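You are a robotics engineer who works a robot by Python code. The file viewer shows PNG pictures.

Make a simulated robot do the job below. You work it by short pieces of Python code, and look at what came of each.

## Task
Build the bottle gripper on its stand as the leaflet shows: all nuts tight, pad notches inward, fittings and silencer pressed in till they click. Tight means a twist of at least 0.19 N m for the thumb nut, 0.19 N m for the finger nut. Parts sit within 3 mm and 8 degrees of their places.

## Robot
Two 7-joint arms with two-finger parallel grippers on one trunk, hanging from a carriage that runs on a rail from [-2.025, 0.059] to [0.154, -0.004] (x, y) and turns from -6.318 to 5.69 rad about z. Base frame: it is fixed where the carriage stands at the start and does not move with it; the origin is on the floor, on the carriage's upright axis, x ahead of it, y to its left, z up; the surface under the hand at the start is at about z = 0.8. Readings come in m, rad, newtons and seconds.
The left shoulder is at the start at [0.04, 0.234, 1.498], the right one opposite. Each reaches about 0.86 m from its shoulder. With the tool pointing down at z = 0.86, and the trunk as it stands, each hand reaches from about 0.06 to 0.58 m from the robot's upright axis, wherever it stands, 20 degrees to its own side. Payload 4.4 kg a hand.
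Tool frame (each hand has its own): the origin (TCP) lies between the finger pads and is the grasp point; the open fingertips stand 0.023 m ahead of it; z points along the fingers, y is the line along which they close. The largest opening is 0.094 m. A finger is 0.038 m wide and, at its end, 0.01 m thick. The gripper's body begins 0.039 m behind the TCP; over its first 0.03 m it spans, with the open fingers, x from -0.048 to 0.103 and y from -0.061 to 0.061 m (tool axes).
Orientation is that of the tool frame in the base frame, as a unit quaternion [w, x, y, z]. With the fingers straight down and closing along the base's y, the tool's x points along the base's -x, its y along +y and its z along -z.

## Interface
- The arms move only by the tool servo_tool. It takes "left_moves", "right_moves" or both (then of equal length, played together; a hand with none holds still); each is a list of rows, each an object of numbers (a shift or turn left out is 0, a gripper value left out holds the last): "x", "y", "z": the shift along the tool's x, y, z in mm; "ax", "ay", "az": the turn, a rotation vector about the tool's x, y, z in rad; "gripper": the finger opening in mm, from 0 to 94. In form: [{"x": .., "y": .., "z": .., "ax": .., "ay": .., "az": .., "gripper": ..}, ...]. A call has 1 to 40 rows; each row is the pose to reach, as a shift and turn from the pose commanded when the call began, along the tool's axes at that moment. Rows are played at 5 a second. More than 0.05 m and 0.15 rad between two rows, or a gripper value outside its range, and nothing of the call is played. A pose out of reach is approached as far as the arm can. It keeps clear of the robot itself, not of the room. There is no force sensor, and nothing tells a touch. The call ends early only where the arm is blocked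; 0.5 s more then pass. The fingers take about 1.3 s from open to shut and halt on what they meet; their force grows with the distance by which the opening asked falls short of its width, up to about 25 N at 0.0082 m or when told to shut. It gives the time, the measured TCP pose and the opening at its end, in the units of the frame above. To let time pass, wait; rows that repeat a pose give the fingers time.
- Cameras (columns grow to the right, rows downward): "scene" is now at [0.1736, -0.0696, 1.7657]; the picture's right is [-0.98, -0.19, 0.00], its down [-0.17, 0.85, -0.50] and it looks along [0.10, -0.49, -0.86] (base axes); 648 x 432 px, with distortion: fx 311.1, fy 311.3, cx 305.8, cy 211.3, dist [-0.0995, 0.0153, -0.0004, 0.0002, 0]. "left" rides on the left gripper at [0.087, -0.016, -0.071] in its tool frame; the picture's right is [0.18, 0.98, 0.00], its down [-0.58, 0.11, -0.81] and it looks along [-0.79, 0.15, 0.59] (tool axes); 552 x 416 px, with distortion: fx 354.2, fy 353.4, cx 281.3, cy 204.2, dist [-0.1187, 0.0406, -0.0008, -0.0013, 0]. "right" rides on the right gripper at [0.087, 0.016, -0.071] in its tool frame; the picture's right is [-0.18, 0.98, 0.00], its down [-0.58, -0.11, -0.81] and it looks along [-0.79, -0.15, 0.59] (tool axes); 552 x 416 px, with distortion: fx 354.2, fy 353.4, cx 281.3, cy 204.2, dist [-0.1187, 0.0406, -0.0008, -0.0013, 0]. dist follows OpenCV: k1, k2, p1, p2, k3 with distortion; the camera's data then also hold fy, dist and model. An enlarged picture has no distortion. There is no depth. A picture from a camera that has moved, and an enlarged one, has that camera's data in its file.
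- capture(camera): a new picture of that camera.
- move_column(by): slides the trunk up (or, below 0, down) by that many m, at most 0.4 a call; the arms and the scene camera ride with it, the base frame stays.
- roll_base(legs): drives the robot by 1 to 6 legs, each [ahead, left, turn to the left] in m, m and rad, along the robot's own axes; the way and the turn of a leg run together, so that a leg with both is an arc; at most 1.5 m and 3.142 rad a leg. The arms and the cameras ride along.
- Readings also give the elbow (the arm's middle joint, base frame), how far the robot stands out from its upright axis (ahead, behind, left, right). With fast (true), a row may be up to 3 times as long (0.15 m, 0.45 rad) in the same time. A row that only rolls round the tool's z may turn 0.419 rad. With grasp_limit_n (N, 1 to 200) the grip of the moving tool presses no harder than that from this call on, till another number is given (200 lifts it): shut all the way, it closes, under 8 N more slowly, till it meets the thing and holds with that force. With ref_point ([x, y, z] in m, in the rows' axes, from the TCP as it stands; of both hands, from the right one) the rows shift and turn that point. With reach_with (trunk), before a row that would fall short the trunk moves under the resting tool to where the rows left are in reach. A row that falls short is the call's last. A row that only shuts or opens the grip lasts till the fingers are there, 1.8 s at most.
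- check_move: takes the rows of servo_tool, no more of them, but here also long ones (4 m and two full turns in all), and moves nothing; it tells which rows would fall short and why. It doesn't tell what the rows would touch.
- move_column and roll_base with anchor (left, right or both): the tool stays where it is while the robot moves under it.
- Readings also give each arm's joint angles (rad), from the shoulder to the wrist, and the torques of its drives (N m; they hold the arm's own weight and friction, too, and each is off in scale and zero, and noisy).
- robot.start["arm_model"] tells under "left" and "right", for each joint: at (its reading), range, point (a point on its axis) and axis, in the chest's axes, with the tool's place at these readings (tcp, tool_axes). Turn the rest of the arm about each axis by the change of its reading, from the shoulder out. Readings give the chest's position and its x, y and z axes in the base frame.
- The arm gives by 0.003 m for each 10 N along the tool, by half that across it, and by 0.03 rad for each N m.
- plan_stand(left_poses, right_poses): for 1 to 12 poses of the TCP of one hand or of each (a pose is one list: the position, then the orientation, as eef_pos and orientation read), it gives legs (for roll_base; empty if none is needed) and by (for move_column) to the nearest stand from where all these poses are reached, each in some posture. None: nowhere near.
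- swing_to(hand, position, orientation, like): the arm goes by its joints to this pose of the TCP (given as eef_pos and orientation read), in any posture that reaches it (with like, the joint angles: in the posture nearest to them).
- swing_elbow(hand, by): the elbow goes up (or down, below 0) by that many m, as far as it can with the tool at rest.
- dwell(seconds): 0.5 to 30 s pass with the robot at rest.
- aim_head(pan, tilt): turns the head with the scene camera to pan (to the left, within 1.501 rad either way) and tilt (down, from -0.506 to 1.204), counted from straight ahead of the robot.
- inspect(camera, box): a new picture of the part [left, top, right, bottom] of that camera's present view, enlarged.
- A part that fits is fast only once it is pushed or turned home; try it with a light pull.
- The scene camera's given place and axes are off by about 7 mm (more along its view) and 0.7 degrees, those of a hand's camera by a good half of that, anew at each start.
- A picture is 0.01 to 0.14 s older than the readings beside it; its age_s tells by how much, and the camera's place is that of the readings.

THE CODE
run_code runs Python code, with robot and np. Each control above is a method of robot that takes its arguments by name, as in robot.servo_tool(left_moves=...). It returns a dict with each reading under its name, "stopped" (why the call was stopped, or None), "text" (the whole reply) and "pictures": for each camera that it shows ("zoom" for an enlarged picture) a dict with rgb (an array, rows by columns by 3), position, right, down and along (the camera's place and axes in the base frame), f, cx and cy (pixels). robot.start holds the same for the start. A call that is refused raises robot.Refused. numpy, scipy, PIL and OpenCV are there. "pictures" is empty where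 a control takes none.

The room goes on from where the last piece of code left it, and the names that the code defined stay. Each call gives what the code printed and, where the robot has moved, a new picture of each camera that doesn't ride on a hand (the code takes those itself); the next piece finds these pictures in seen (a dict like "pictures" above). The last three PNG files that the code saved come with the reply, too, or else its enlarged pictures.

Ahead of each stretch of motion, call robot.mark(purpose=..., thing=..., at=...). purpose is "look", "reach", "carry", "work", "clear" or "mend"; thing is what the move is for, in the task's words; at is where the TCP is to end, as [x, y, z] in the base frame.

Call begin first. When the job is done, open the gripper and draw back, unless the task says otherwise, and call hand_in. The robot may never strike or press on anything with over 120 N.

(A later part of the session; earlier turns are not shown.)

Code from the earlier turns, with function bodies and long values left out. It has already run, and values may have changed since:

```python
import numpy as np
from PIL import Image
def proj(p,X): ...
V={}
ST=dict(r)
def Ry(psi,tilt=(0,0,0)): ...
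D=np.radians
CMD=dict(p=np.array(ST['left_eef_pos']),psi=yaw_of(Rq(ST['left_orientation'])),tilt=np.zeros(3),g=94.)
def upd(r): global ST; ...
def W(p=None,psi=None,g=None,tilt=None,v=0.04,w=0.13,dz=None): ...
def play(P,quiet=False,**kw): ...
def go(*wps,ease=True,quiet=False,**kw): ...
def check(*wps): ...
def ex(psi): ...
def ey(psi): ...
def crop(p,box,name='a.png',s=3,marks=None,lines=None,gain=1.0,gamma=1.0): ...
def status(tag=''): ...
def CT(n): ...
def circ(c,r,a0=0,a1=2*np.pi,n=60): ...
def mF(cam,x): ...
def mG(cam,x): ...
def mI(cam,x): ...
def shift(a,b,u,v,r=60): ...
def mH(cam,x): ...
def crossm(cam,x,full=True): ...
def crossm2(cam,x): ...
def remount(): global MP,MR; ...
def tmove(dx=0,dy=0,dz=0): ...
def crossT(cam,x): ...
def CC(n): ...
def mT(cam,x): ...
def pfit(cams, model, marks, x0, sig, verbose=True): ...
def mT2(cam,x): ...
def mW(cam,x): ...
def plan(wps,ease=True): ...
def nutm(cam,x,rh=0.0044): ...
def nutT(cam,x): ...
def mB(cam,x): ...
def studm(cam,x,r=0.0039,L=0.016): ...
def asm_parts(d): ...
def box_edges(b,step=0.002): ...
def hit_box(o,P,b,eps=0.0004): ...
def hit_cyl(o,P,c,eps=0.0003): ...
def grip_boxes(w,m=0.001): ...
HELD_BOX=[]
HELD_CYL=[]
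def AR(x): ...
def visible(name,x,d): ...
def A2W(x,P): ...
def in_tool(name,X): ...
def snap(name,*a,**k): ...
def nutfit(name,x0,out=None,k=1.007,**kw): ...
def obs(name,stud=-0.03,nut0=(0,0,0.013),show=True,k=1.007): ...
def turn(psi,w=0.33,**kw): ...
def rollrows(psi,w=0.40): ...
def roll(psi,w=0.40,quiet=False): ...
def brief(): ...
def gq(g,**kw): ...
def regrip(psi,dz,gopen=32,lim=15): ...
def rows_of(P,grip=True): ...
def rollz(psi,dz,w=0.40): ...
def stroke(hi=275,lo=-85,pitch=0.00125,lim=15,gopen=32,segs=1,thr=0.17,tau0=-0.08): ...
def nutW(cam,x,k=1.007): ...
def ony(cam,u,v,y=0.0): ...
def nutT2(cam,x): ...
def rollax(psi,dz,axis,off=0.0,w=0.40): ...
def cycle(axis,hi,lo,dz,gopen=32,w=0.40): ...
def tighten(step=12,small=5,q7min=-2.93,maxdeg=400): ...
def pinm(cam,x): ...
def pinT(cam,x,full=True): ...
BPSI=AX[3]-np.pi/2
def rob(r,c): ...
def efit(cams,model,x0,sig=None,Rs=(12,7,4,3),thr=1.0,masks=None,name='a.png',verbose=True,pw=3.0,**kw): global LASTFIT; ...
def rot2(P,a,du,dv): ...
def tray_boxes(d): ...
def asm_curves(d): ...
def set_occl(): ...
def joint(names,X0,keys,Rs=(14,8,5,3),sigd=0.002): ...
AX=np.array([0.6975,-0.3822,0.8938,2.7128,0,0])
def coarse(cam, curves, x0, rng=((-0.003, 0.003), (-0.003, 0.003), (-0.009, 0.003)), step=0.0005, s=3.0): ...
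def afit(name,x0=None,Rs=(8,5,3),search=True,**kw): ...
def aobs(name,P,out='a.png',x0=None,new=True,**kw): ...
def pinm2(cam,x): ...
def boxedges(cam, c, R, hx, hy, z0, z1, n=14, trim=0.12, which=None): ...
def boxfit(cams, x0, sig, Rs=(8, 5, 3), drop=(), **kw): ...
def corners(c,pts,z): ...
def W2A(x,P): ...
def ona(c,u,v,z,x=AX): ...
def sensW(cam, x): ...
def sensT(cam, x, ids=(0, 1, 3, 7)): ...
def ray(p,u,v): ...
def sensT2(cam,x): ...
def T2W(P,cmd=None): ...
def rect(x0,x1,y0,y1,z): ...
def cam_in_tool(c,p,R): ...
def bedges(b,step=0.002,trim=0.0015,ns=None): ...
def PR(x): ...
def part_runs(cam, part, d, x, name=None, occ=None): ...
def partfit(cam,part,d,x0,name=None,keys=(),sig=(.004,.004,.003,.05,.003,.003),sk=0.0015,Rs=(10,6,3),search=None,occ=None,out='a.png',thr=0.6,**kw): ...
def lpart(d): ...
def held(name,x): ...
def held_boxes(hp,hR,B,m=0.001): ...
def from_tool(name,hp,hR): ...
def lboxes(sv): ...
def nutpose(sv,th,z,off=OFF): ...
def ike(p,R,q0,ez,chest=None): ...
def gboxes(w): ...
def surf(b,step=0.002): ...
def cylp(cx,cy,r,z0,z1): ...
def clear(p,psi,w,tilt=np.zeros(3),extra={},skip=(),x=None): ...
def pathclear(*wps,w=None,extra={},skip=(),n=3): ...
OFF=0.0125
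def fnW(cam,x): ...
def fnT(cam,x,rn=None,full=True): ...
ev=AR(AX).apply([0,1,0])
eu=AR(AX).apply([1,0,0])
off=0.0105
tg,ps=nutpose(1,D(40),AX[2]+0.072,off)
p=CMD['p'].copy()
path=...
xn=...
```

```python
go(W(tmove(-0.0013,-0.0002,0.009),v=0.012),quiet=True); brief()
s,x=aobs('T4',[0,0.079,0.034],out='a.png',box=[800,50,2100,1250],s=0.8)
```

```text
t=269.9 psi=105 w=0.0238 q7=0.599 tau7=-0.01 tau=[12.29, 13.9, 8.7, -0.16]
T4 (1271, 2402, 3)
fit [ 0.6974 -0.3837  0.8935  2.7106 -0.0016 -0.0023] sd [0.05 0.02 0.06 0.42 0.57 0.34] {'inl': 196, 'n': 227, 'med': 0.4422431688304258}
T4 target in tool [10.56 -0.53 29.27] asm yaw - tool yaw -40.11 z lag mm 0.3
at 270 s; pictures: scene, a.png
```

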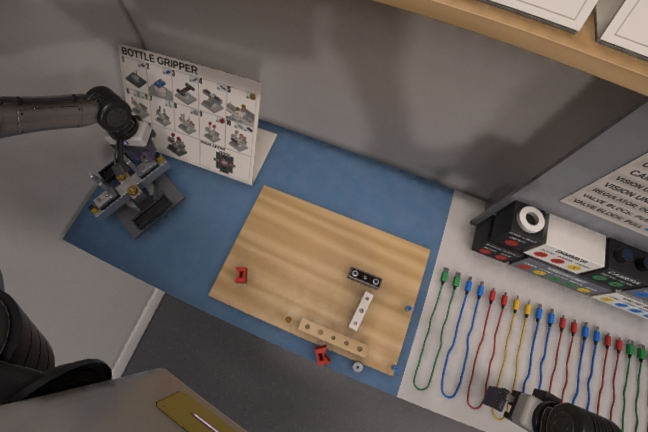

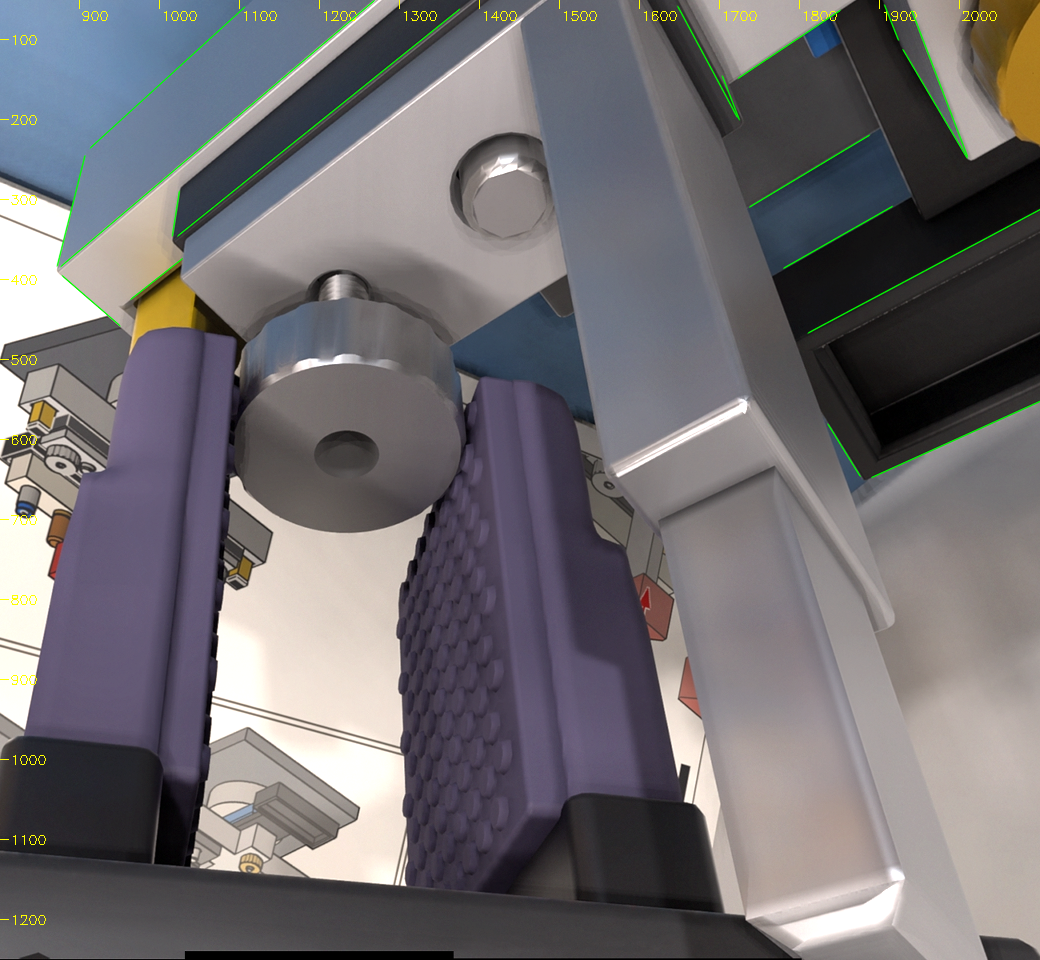

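```python
robot.mark(purpose='work',thing='finger nut',at=[float(a) for a in tmove(0,-0.0003,0.016)])
go(W(tmove(0.0,-0.0003,0.002),v=0.005),W(tmove(0.0,-0.0003,0.0095),v=0.008),quiet=True); brief()
def nobs(name,sv,out='a.png',x0=None,xn0=None):
    s,x=aobs(name,[0,sv*0.079,0.034],out=None,x0=x0)
    xn=efit(CT(name),fnT,xn0,sig=[.003,.002,.003,.02,.02],Rs=(12,8,4,3),thr=0.5,name=out,gain=1.5,box=[950,150,1650,850],s=1.3)
    print('nut top above beam mm',round((0.034+s[2]-xn[2])*1000,2),'nut - stud',((xn[:2]-s[:2])*1000).round(2)); return s,x,xn
s,x,xn=nobs('T5',1,x0=x,xn0=xn)
```

```text
t=270.6 psi=105 w=0.024 q7=0.599 tau7=0.01 tau=[11.41, 12.55, 8.39, -0.59]
T5 (1271, 2402, 3)
fit [ 0.6973 -0.3835  0.8927  2.7107 -0.0021 -0.0023] sd [0.04 0.02 0.06 0.41 0.57 0.33] {'inl': 193, 'n': 233, 'med': 0.4377468674548826}
T5 target in tool [10.85 -0.24 20.58] asm yaw - tool yaw -40.1 z lag mm 1.2
fit [0.0102 0.0001 0.0172 0.0029 0.0002] sd [0.12 0.03 0.14 3.53 2.64] {'inl': 96, 'n': 102, 'med': 0.38397962333034785}
nut top above beam mm 37.37 nut - stud [-0.62  0.3 ]
at 271 s; pictures: scene, a.png
```

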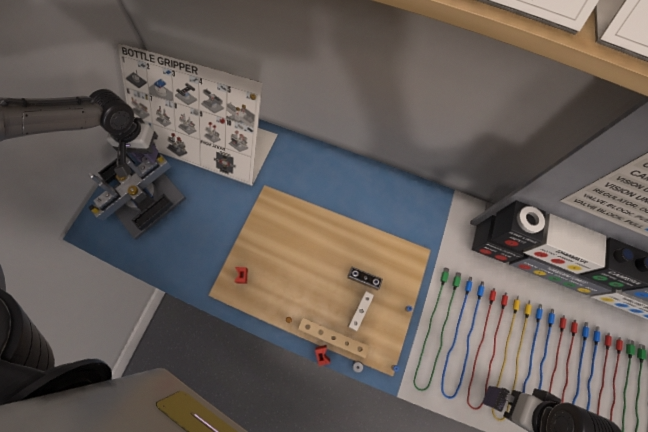

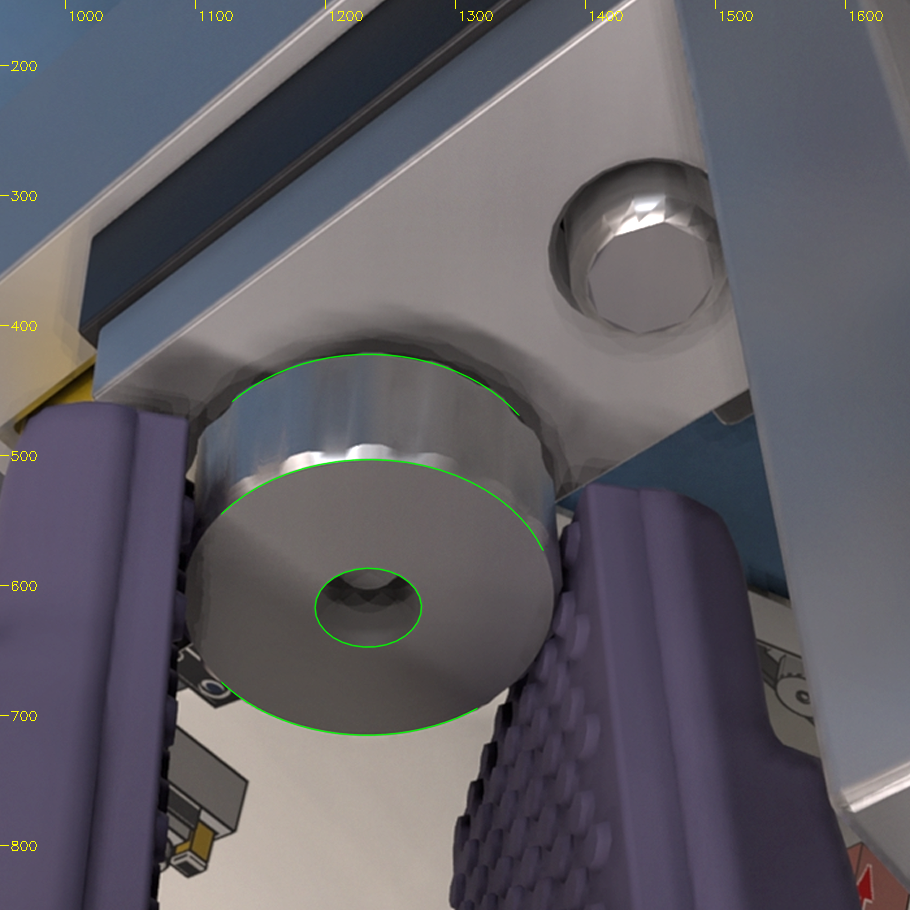

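```python
RN=0.01193
go(W(tmove(0.0001,0,0.003),v=0.004),quiet=True); brief()
s,x,xn=nobs('T6',1,x0=x,xn0=xn)
```

```text
t=271.3 psi=105 w=0.024 q7=0.597 tau7=-0.09 tau=[9.7, 10.54, 6.95, -1.22]
T6 (1271, 2402, 3)
fit [ 0.6973 -0.3835  0.8895  2.7105 -0.0043 -0.003 ] sd [0.04 0.02 0.06 0.41 0.56 0.33] {'inl': 201, 'n': 238, 'med': 0.5097666084502317}
T6 target in tool [10.82 -0.25 20.58] asm yaw - tool yaw -40.11 z lag mm 4.3
fit [ 0.0107 -0.      0.0167  0.0024 -0.0026] sd [0.12 0.03 0.14 3.53 2.64] {'inl': 98, 'n': 102, 'med': 0.38089714080000453}
nut top above beam mm 37.89 nut - stud [-0.11  0.21]
at 271 s; pictures: scene, a.png
```

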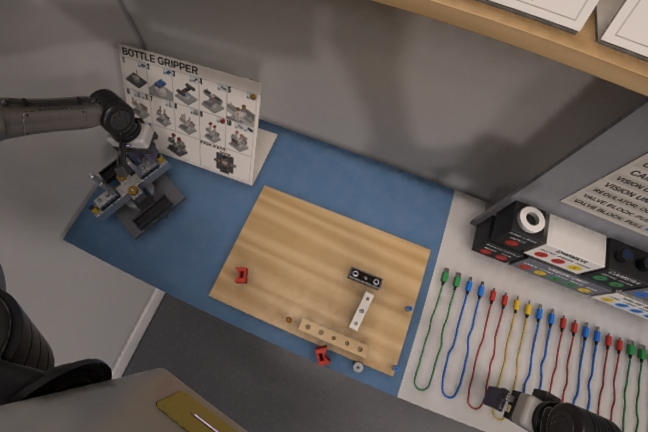

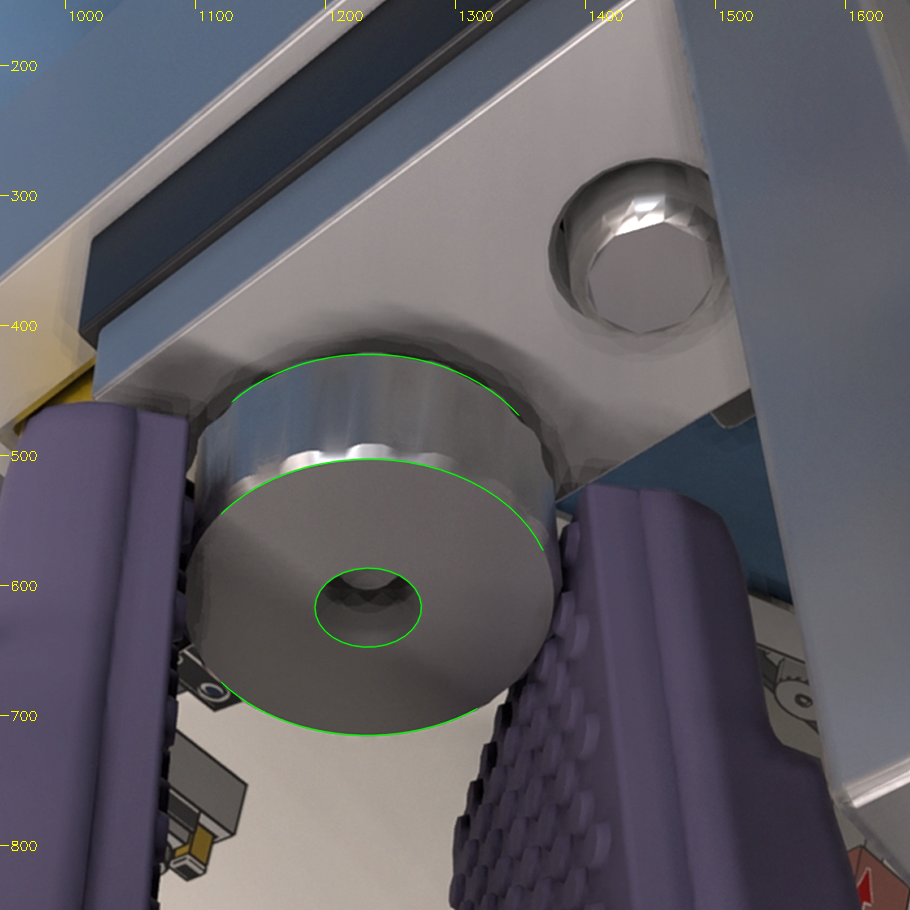

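```python
axis=CMD['p']+0.0108*ex(CMD['psi'])-0.0002*ey(CMD['psi']); print(axis,A2W(AX,[0,0.079,0]))
try:
    rollax(BPSI-D(42),-0.0007,axis,off=0.0108,w=0.30)
except robot.Refused as e: print('refused',e)
brief()
s,x,xn=nobs('T7',1,x0=x,xn0=xn)
crop('T7',[300,0,1900,1271],'b.png',0.7,gain=1.4)
```

```text
[ 0.6642 -0.4551  0.9443] [ 0.6647 -0.454   0.8938]
refused row 2 steps farther than a row can; nothing moved
  t=271.3 psi=105 w=0.024 q7=0.597 tau7=-0.09 tau=[9.7, 10.54, 6.95, -1.22]
T7 (1271, 2402, 3)
fit [ 0.6973 -0.3835  0.8895  2.7103 -0.0053 -0.0029] sd [0.04 0.02 0.06 0.39 0.55 0.33] {'inl': 197, 'n': 238, 'med': 0.411707630977886}
T7 target in tool [10.87 -0.23 20.56] asm yaw - tool yaw -40.13 z lag mm 4.3
fit [ 0.0107 -0.      0.0167  0.0021 -0.0026] sd [0.12 0.03 0.14 3.49 2.62] {'inl': 99, 'n': 102, 'med': 0.39800399027694816}
nut top above beam mm 37.87 nut - stud [-0.16  0.19]
at 271 s; pictures: scene, a.png, b.png
```

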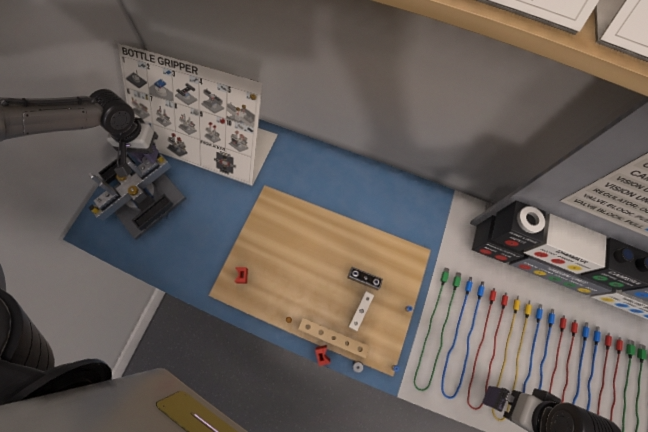

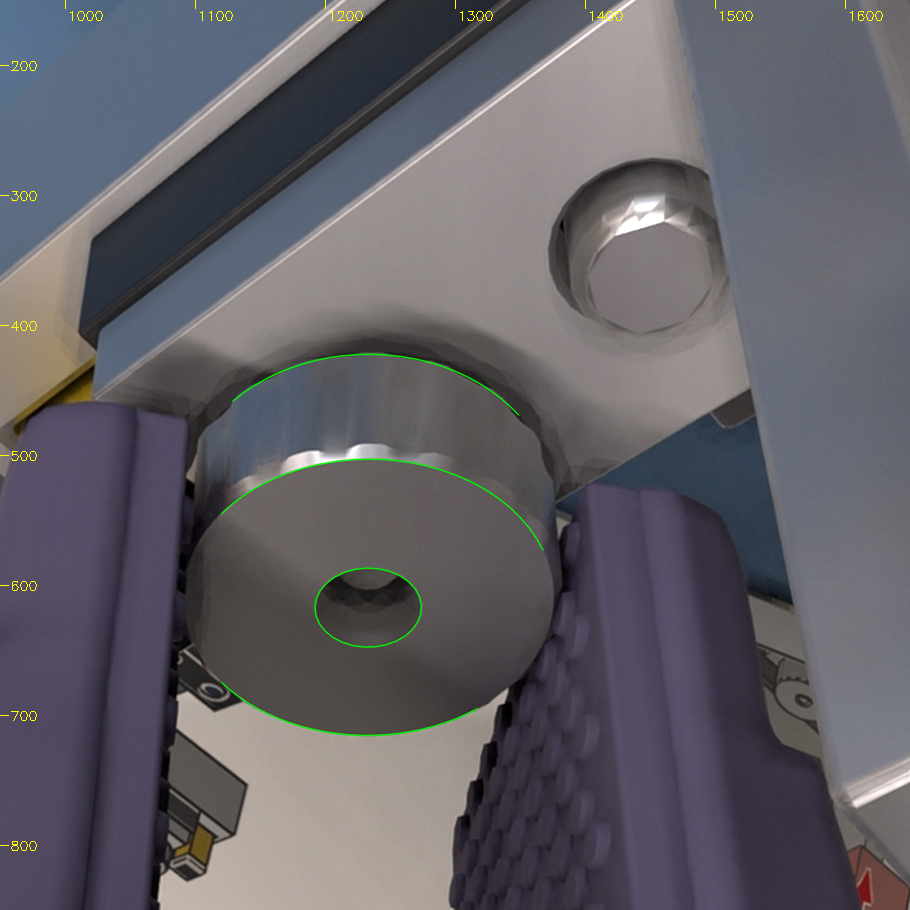

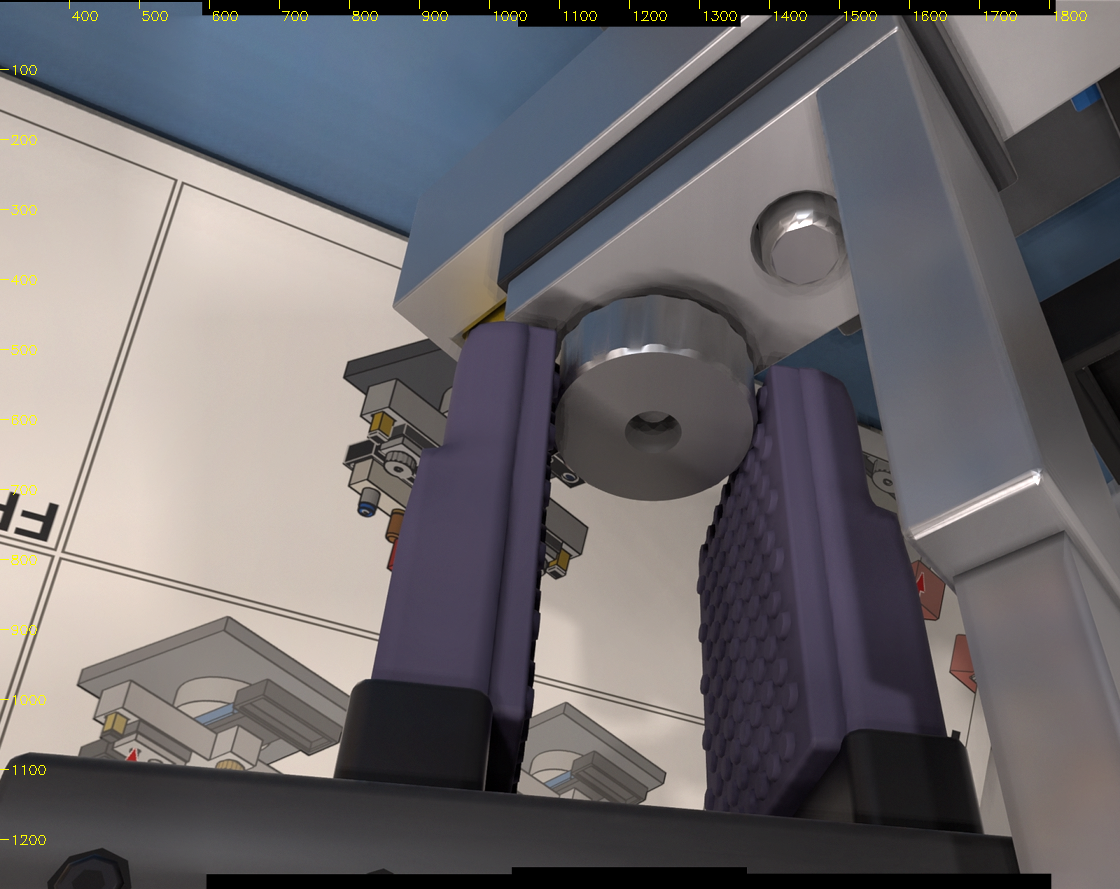

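```python
def arcrows(psi,axis,off0,off1=None,dz=0.0,w=0.145,start=None,g=None):
    k0=np.r_[CMD['p'],CMD['psi'],CMD['tilt'],CMD['g']] if start is None else start
    off1=off0 if off1 is None else off1; d=psi-k0[3]; N=int(np.ceil(abs(d)/w+0.8)); st=np.ones(N)
    if N>3: st[0]=0.65; st[-1]=0.55
    s=np.cumsum(st)/st.sum(); e0=k0[:2]-(np.array(axis[:2])-off0*ex(k0[3])[:2]); out=[]
    for f in s:
        ps=k0[3]+d*f; o=off0+(off1-off0)*min(1,2*f); xy=np.array(axis[:2])-o*ex(ps)[:2]+e0*max(0,1-3*f)
        out.append(np.r_[xy,k0[2]-dz*f,ps,k0[4:7],k0[7] if g is None else g])
    return np.array(out)
play(arcrows(BPSI-D(42),axis,0.0108,dz=-0.0007),True); brief()
s,x,xn=nobs('T8',1,x0=x,xn0=xn)
crop('T8',[300,0,1900,1271],'b.png',0.7,gain=1.4)
```

```text
t=273.8 psi=23 w=0.024 q7=-0.763 tau7=-0.13 tau=[10.99, 8.98, 7.71, -1.37]
T8 (1271, 2402, 3)
fit [ 0.6977 -0.3833  0.8928  2.7067 -0.0044 -0.0034] sd [0.06 0.05 0.1  0.58 0.76 0.61] {'inl': 115, 'n': 161, 'med': 0.565054564294174}
T8 target in tool [11.04 -0.27 17.98] asm yaw - tool yaw 41.67 z lag mm 1.0
fit [ 0.0107 -0.      0.0166 -0.001  -0.0052] sd [0.12 0.03 0.14 3.44 2.58] {'inl': 89, 'n': 102, 'med': 0.2302555536371267}
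nut top above beam mm 35.39 nut - stud [-0.38  0.22]
at 274 s; pictures: scene, a.png, b.png
```

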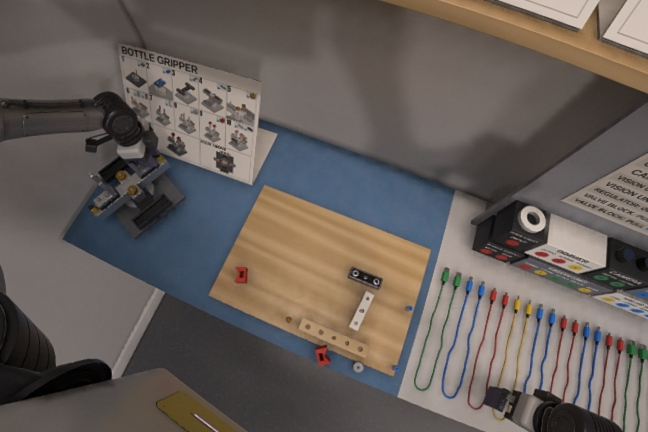

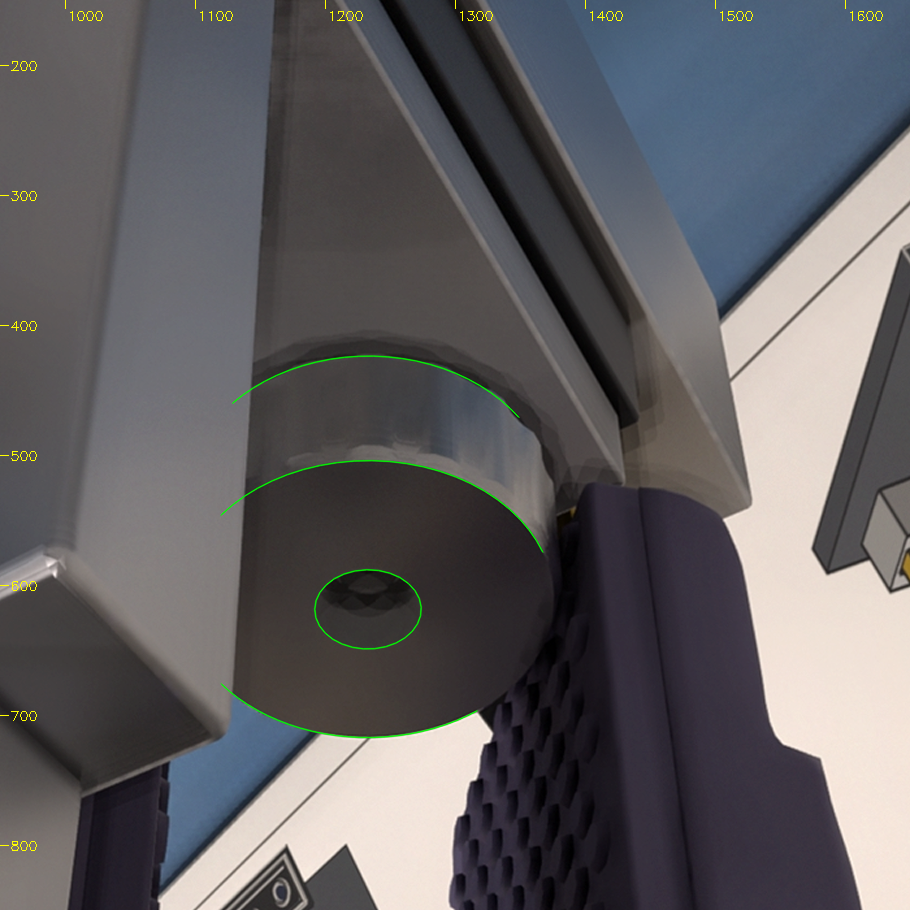

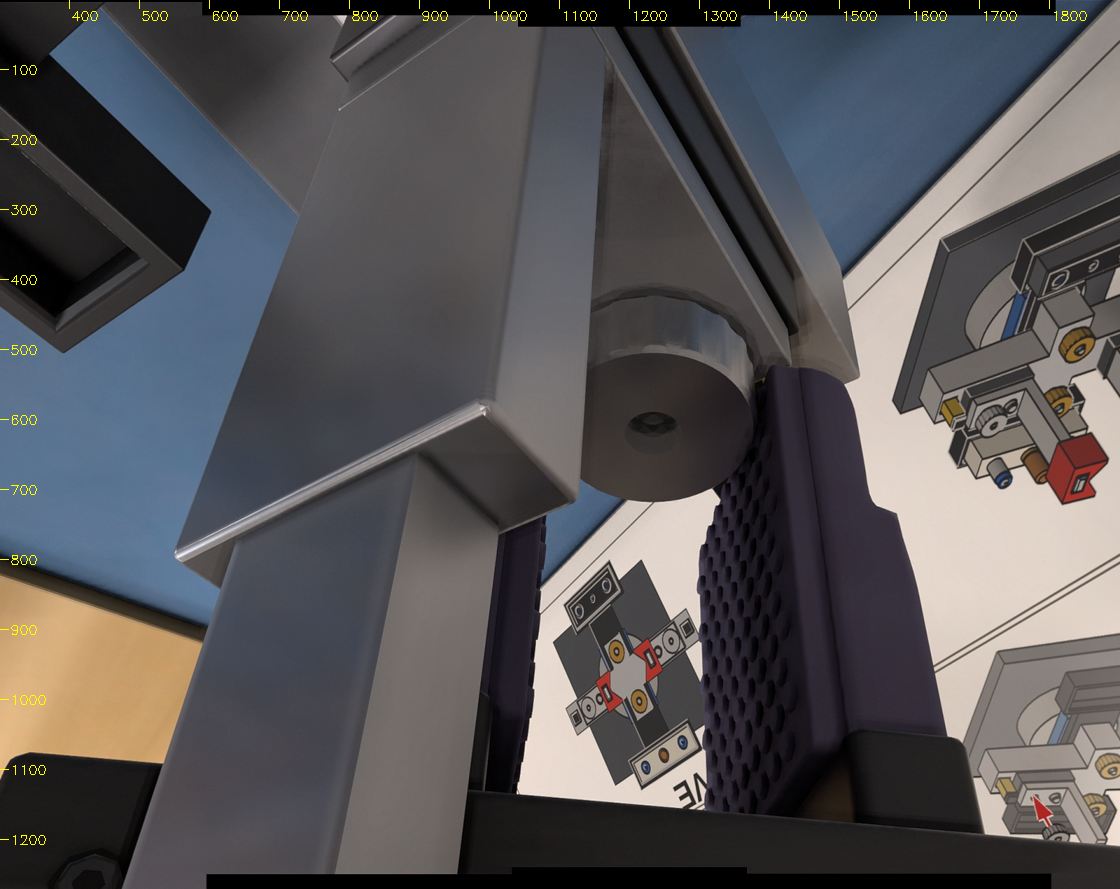

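```python
def playref(P,off,**kw):
    # the same poses, given as shifts and turns of the point that lies `off` ahead of the TCP
    Rc=Ry(CMD['psi'],CMD['tilt']); r0=CMD['p']+off*ex(CMD['psi']); rows=[]; grip_=bool(np.any(np.abs(P[:,7]-CMD['g'])>1e-6))
    for k in P:
        sh=Rc.inv().apply(k[:3]+off*ex(k[3])-r0)*1000; sh=np.where(np.abs(sh)<1e-6,0,sh)
        row=dict(x=float(sh[0]),y=float(sh[1]),z=float(sh[2]),az=float(-(k[3]-CMD['psi'])))
        if grip_: row['gripper']=float(k[7])
        rows.append(row)
    r=robot.servo_tool(left_moves=rows,ref_point=[float(off),0.0,0.0],**kw); upd(r); k=P[-1]
    CMD.update(p=k[:3].copy(),psi=float(k[3]),tilt=k[4:7].copy(),g=float(k[7]))
    if r['stopped']: print('STOPPED',r['text']); status(); raise RuntimeError('stopped')
    return r
axis=np.array([0.6643,-0.4551,0])
gq(32)
P=arcrows(BPSI+D(45),axis,0.0108,OFF,dz=0.001,w=0.33)
try: playref(P,OFF); print('ref ok')
except robot.Refused as e:
    print('refused',e); play(arcrows(BPSI+D(45),axis,0.0108,OFF,dz=0.001),True)
brief()
s,x,xn=nobs('T9',1,x0=x,xn0=xn+[0.002,0,-0.002,0,0])
crop('T9',[800,300,2100,1271],'b.png',0.8,gain=1.4)
```

```text
refused row 1 steps farther than a row can; nothing moved
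  t=277.4 psi=110 w=0.0319 q7=0.679 tau7=-0.16 tau=[12.89, 13.89, 8.46, -0.63]
T9 (1271, 2402, 3)
fit [ 0.697  -0.3833  0.8926  2.7125 -0.005   0.0005] sd [0.06 0.02 0.07 0.53 0.66 0.35] {'inl': 182, 'n': 235, 'med': 0.48490961500602}
T9 target in tool [12.68 -0.12 17.  ] asm yaw - tool yaw 45.0 z lag mm 1.2
fit [ 0.0127  0.0002  0.0132  0.0045 -0.0041] sd [0.11 0.03 0.13 3.19 2.48] {'inl': 98, 'n': 102, 'med': 0.2857771519363522}
nut top above beam mm 37.77 nut - stud [-0.    0.29]
at 277 s; pictures: scene, a.png, b.png
```

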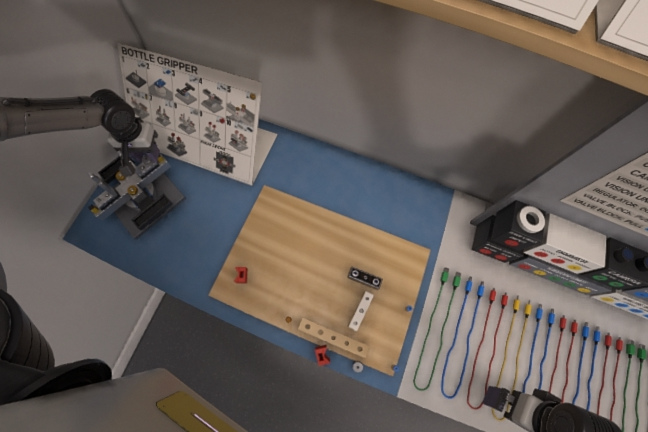

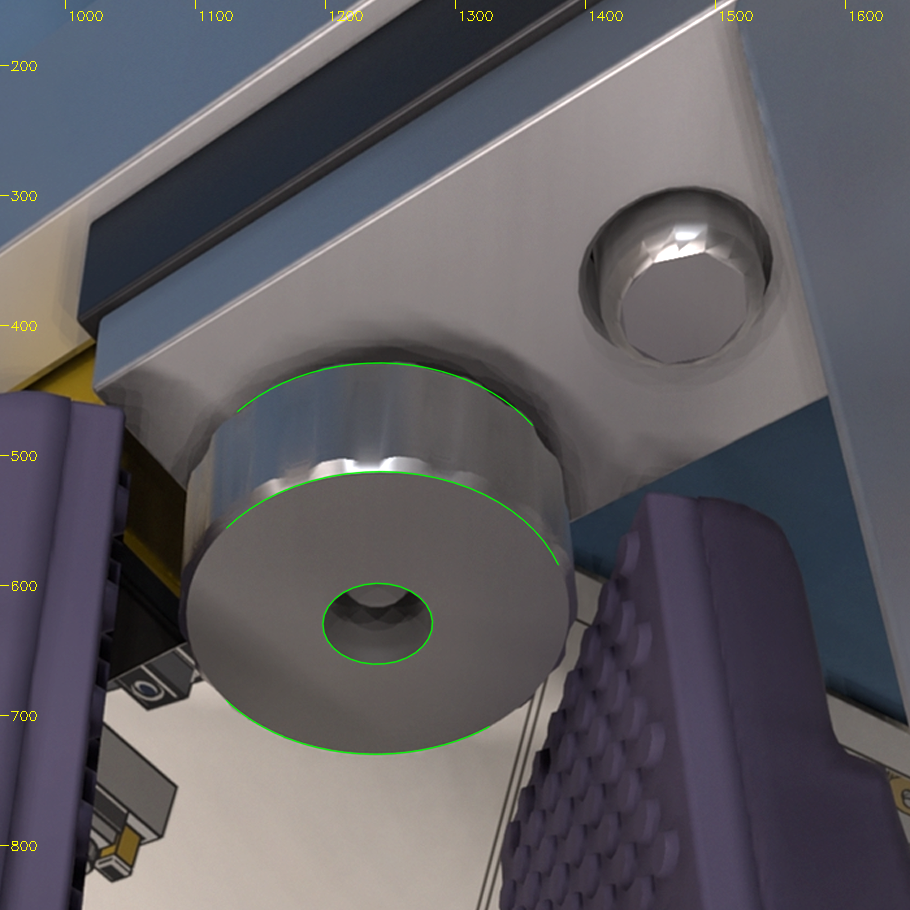

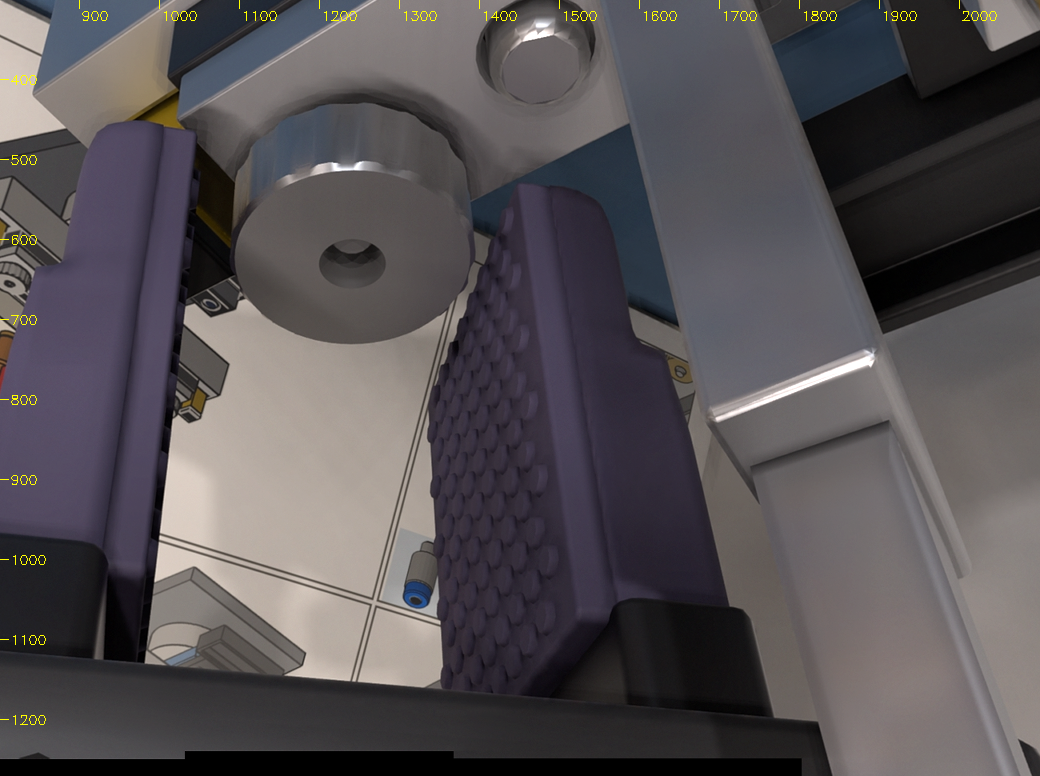

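```python
def cur(): return np.r_[CMD['p'],CMD['psi'],CMD['tilt'],CMD['g']]
def stroke(ps_to,axis,dz,g,w=0.29,fast=True,**kw):
    k=cur(); k[7]=g
    P=np.vstack([k,arcrows(ps_to,axis,OFF,dz=dz,w=w,start=k)])
    return play(P,True,fast=True,**kw) if fast else play(P,True,**kw)
def ncycle(base,axis,hi=45,lo=-45,push=0.0,lead=0.00025,g=0,gopen=32,w=0.29):
    stroke(base+D(lo),axis,push+lead,g,w); a=(ST['left_joint torques'][6],ST['left_gripper_width'],ST['left_joint angles'][6]); brief()
    stroke(base+D(hi),axis,-push,gopen,w); return a
ncycle(BPSI,axis,push=0.0015); brief()
s,x,xn=nobs('T10',1,x0=x,xn0=xn,out=None)
ncycle(BPSI,axis,push=0.0015); brief()
s,x,xn=nobs('T11',1,x0=x,xn0=xn)
```

```text
t=279.9 psi=20 w=0.0239 q7=-0.808 tau7=-0.13 tau=[9.72, 10.22, 6.79, -1.33]
  t=282.1 psi=110 w=0.0318 q7=0.675 tau7=-0.08 tau=[12.06, 14.76, 8.18, -0.55]
T10 (1271, 2402, 3)
fit [ 0.6978 -0.3824  0.8938  2.7063 -0.0066  0.0029] sd [0.04 0.02 0.05 0.37 0.53 0.31] {'inl': 178, 'n': 243, 'med': 0.4941452948965137}
T10 target in tool [13.59  0.73 15.42] asm yaw - tool yaw 44.64 z lag mm 0.0
fit [ 0.0133  0.0006  0.0127  0.0022 -0.0047] sd [0.11 0.03 0.12 3.18 2.48] {'inl': 96, 'n': 102, 'med': 0.2981864114229426}
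nut top above beam mm 36.68 nut - stud [-0.33 -0.09]
  t=284.6 psi=20 w=0.0239 q7=-0.812 tau7=-0.2 tau=[11.15, 12.39, 6.98, -0.57]
  t=287.1 psi=110 w=0.0319 q7=0.688 tau7=-0.17 tau=[12.3, 13.19, 8.55, -0.79]
T11 (1271, 2402, 3)
fit [ 0.6974 -0.3827  0.8931  2.706  -0.0064  0.005 ] sd [0.04 0.02 0.06 0.39 0.58 0.32] {'inl': 189, 'n': 230, 'med': 0.6146597852447663}
T11 target in tool [13.46  0.27 15.78] asm yaw - tool yaw 44.63 z lag mm 0.7
fit [0.0129 0.0003 0.0129 0.0052 0.0003] sd [0.12 0.03 0.13 3.19 2.51] {'inl': 95, 'n': 102, 'med': 0.2994632187225718}
nut top above beam mm 36.92 nut - stud [-0.54  0.07]
at 287 s; pictures: scene, a.png
```

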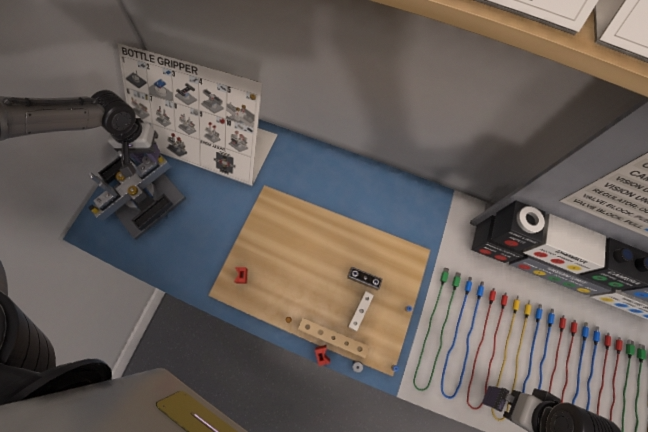

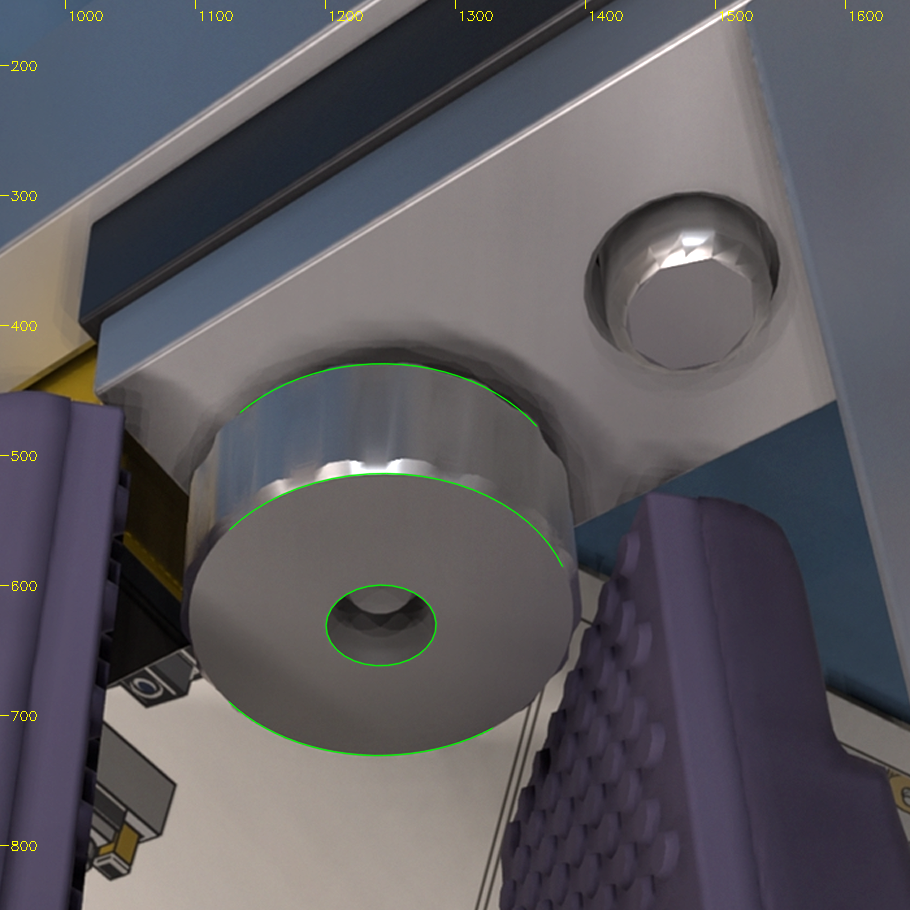

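```python
def run(base,axis,n,g=20,gopen=32,lead=0.00025,hi=45,lo=-45,w=0.29,first_open=True):
    k=cur(); R_=[]
    for i in range(n):
        if first_open or i:
            k=k.copy(); k[7]=gopen; R_.append(k[None]); A=arcrows(base+D(hi),axis,OFF,w=w,start=k); R_.append(A); k=A[-1]
        k=k.copy(); k[7]=g; R_.append(k[None]); A=arcrows(base+D(lo),axis,OFF,dz=lead*(hi-lo)/90,w=w,start=k); R_.append(A); k=A[-1]
    P=np.vstack(R_); assert len(P)<=40
    play(P,True,fast=True); brief(); return -(ST['left_joint torques'][6]+0.08)
def tipdepth(name,out=None,xn0=None):
    snap(name,save=None)
    xn_=efit(CT(name),lambda c,x:[fnT(c,x)[0],circ(x[:3],RN,D(125),D(200),24),circ(x[:3],RN,D(-20),D(60),24)],xn0,sig=[.002,.002,.002,.002,.002],Rs=(16,8,4,3),thr=0.5,name=None,verbose=False)
    q=proj(CT(name),xn_[None,:3])[0]; im=crop(name,[q[0]-60,q[1]-50,q[0]+60,q[1]+50],out,4,gain=2.0); return xn_,im
axis=np.array([0.6645,-0.4546,0]); NS=3; IM=[]
tq=run(BPSI,axis,2,first_open=False); NS+=2
xn,im=tipdepth('T12',xn0=xn); IM.append(im); print(NS,xn[:3]*1000,tq)
for i in range(2):
    tq=run(BPSI,axis,2); NS+=2
    xn,im=tipdepth('T12',xn0=xn); IM.append(im); print(NS,xn[:3]*1000,tq)
    if tq>0.15: break
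Image.fromarray(np.hstack(IM)).save('a.png'); crop('T12',[300,0,1900,1271],'b.png',0.7,gain=1.4)
```

```text
t=293.6 psi=20 w=0.0243 q7=-0.813 tau7=-0.17 tau=[12.46, 12.47, 8.27, -0.57]
T12 (1271, 2402, 3)
5 [11.9405 -0.0511 13.087 ] 0.09000000000000001
  t=302.2 psi=20 w=0.0243 q7=-0.817 tau7=-0.15 tau=[11.52, 12.38, 7.79, -1.08]
T12 (1271, 2402, 3)
7 [11.9207 -0.0239 13.7933] 0.06999999999999999
  t=310.6 psi=20 w=0.0243 q7=-0.813 tau7=-0.1 tau=[11.51, 13.21, 8.41, 0.2]
T12 (1271, 2402, 3)
9 [11.9346 -0.0252 13.1709] 0.020000000000000004
at 311 s; pictures: scene, a.png, b.png
```

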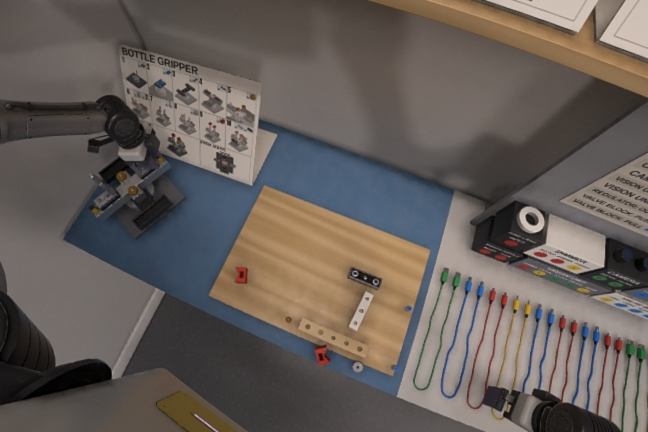

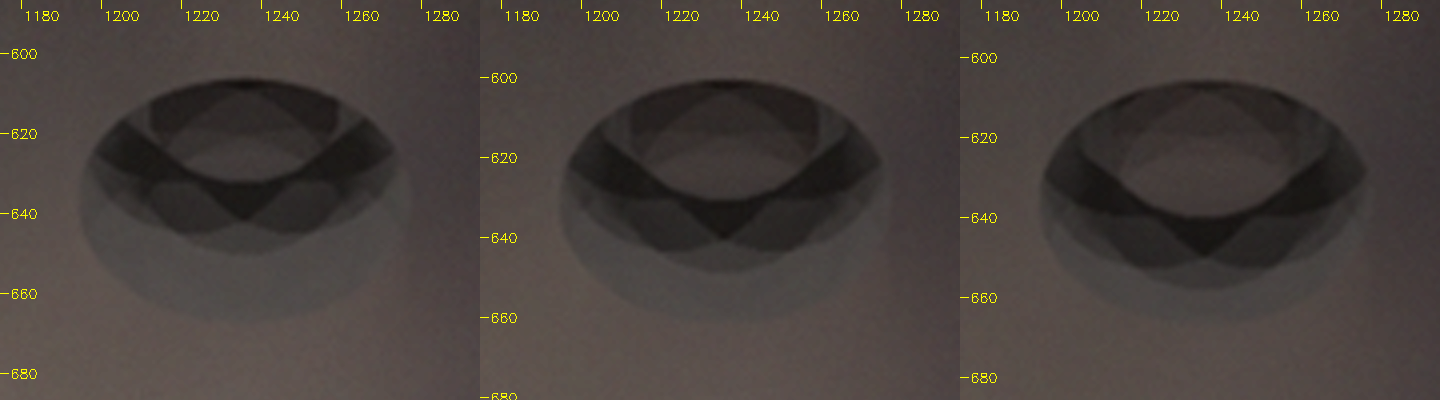

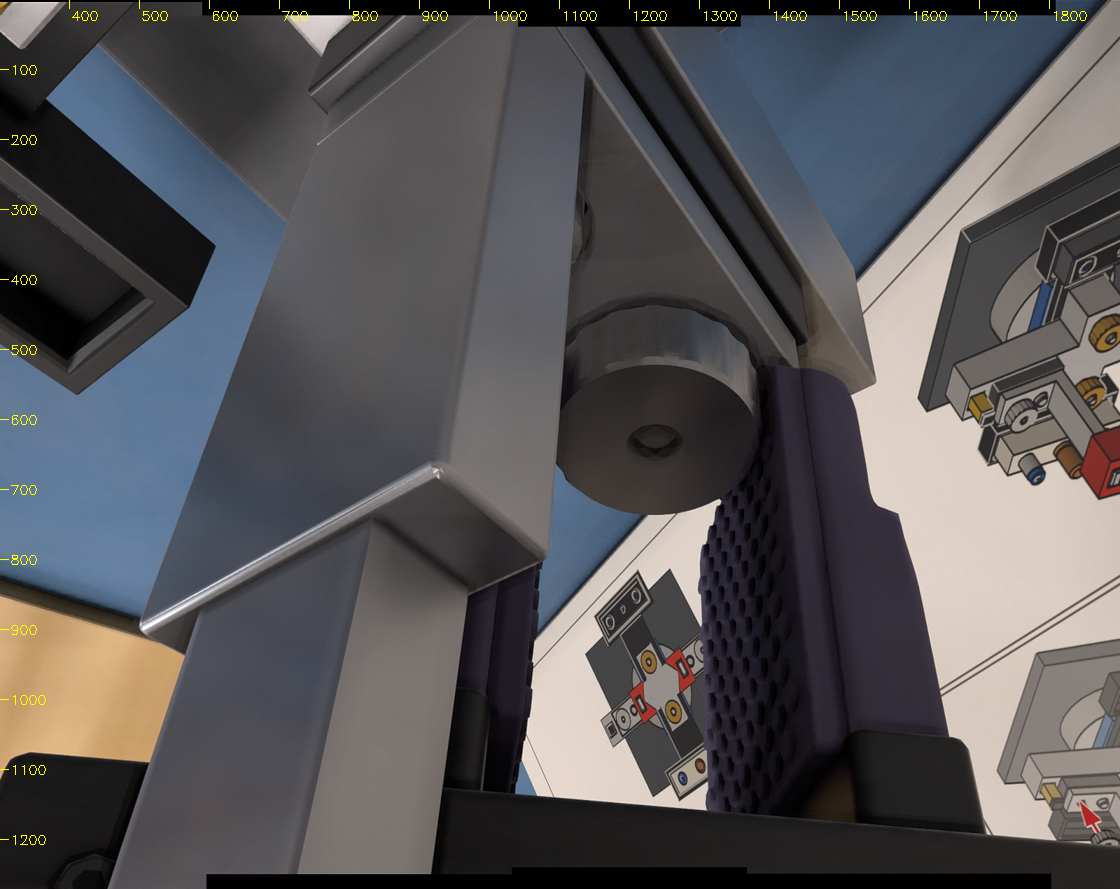

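```python
IM=[]
for i in range(3):
    tq=run(BPSI,axis,2,lead=0.00015); NS+=2
    xn,im=tipdepth('T12',xn0=xn); IM.append(im); print(NS,xn[:3]*1000,tq,CMD['p'][2])
    if tq>0.14 or ST['left_gripper_width']>0.0248: break
Image.fromarray(np.hstack(IM)).save('a.png'); crop('T12',[900,250,1600,850],'b.png',1.6,gain=1.8)
```

```text
t=319.0 psi=20 w=0.0243 q7=-0.805 tau7=0.01 tau=[11.88, 10.31, 8.83, 0.28]
T12 (1271, 2402, 3)
11 [12.4801 -0.0483 12.7898] -0.09 0.9417000000000001
  t=327.7 psi=20 w=0.0243 q7=-0.812 tau7=-0.12 tau=[13.34, 12.6, 8.99, 1.09]
T12 (1271, 2402, 3)
13 [12.0561 -0.0376 13.1333] 0.039999999999999994 0.9414000000000001
  t=335.9 psi=20 w=0.0243 q7=-0.826 tau7=-0.03 tau=[10.32, 15.57, 7.55, -0.31]
T12 (1271, 2402, 3)
15 [12.319   0.0361 13.9192] -0.05 0.9411000000000002
at 336 s; pictures: scene, a.png, b.png
```

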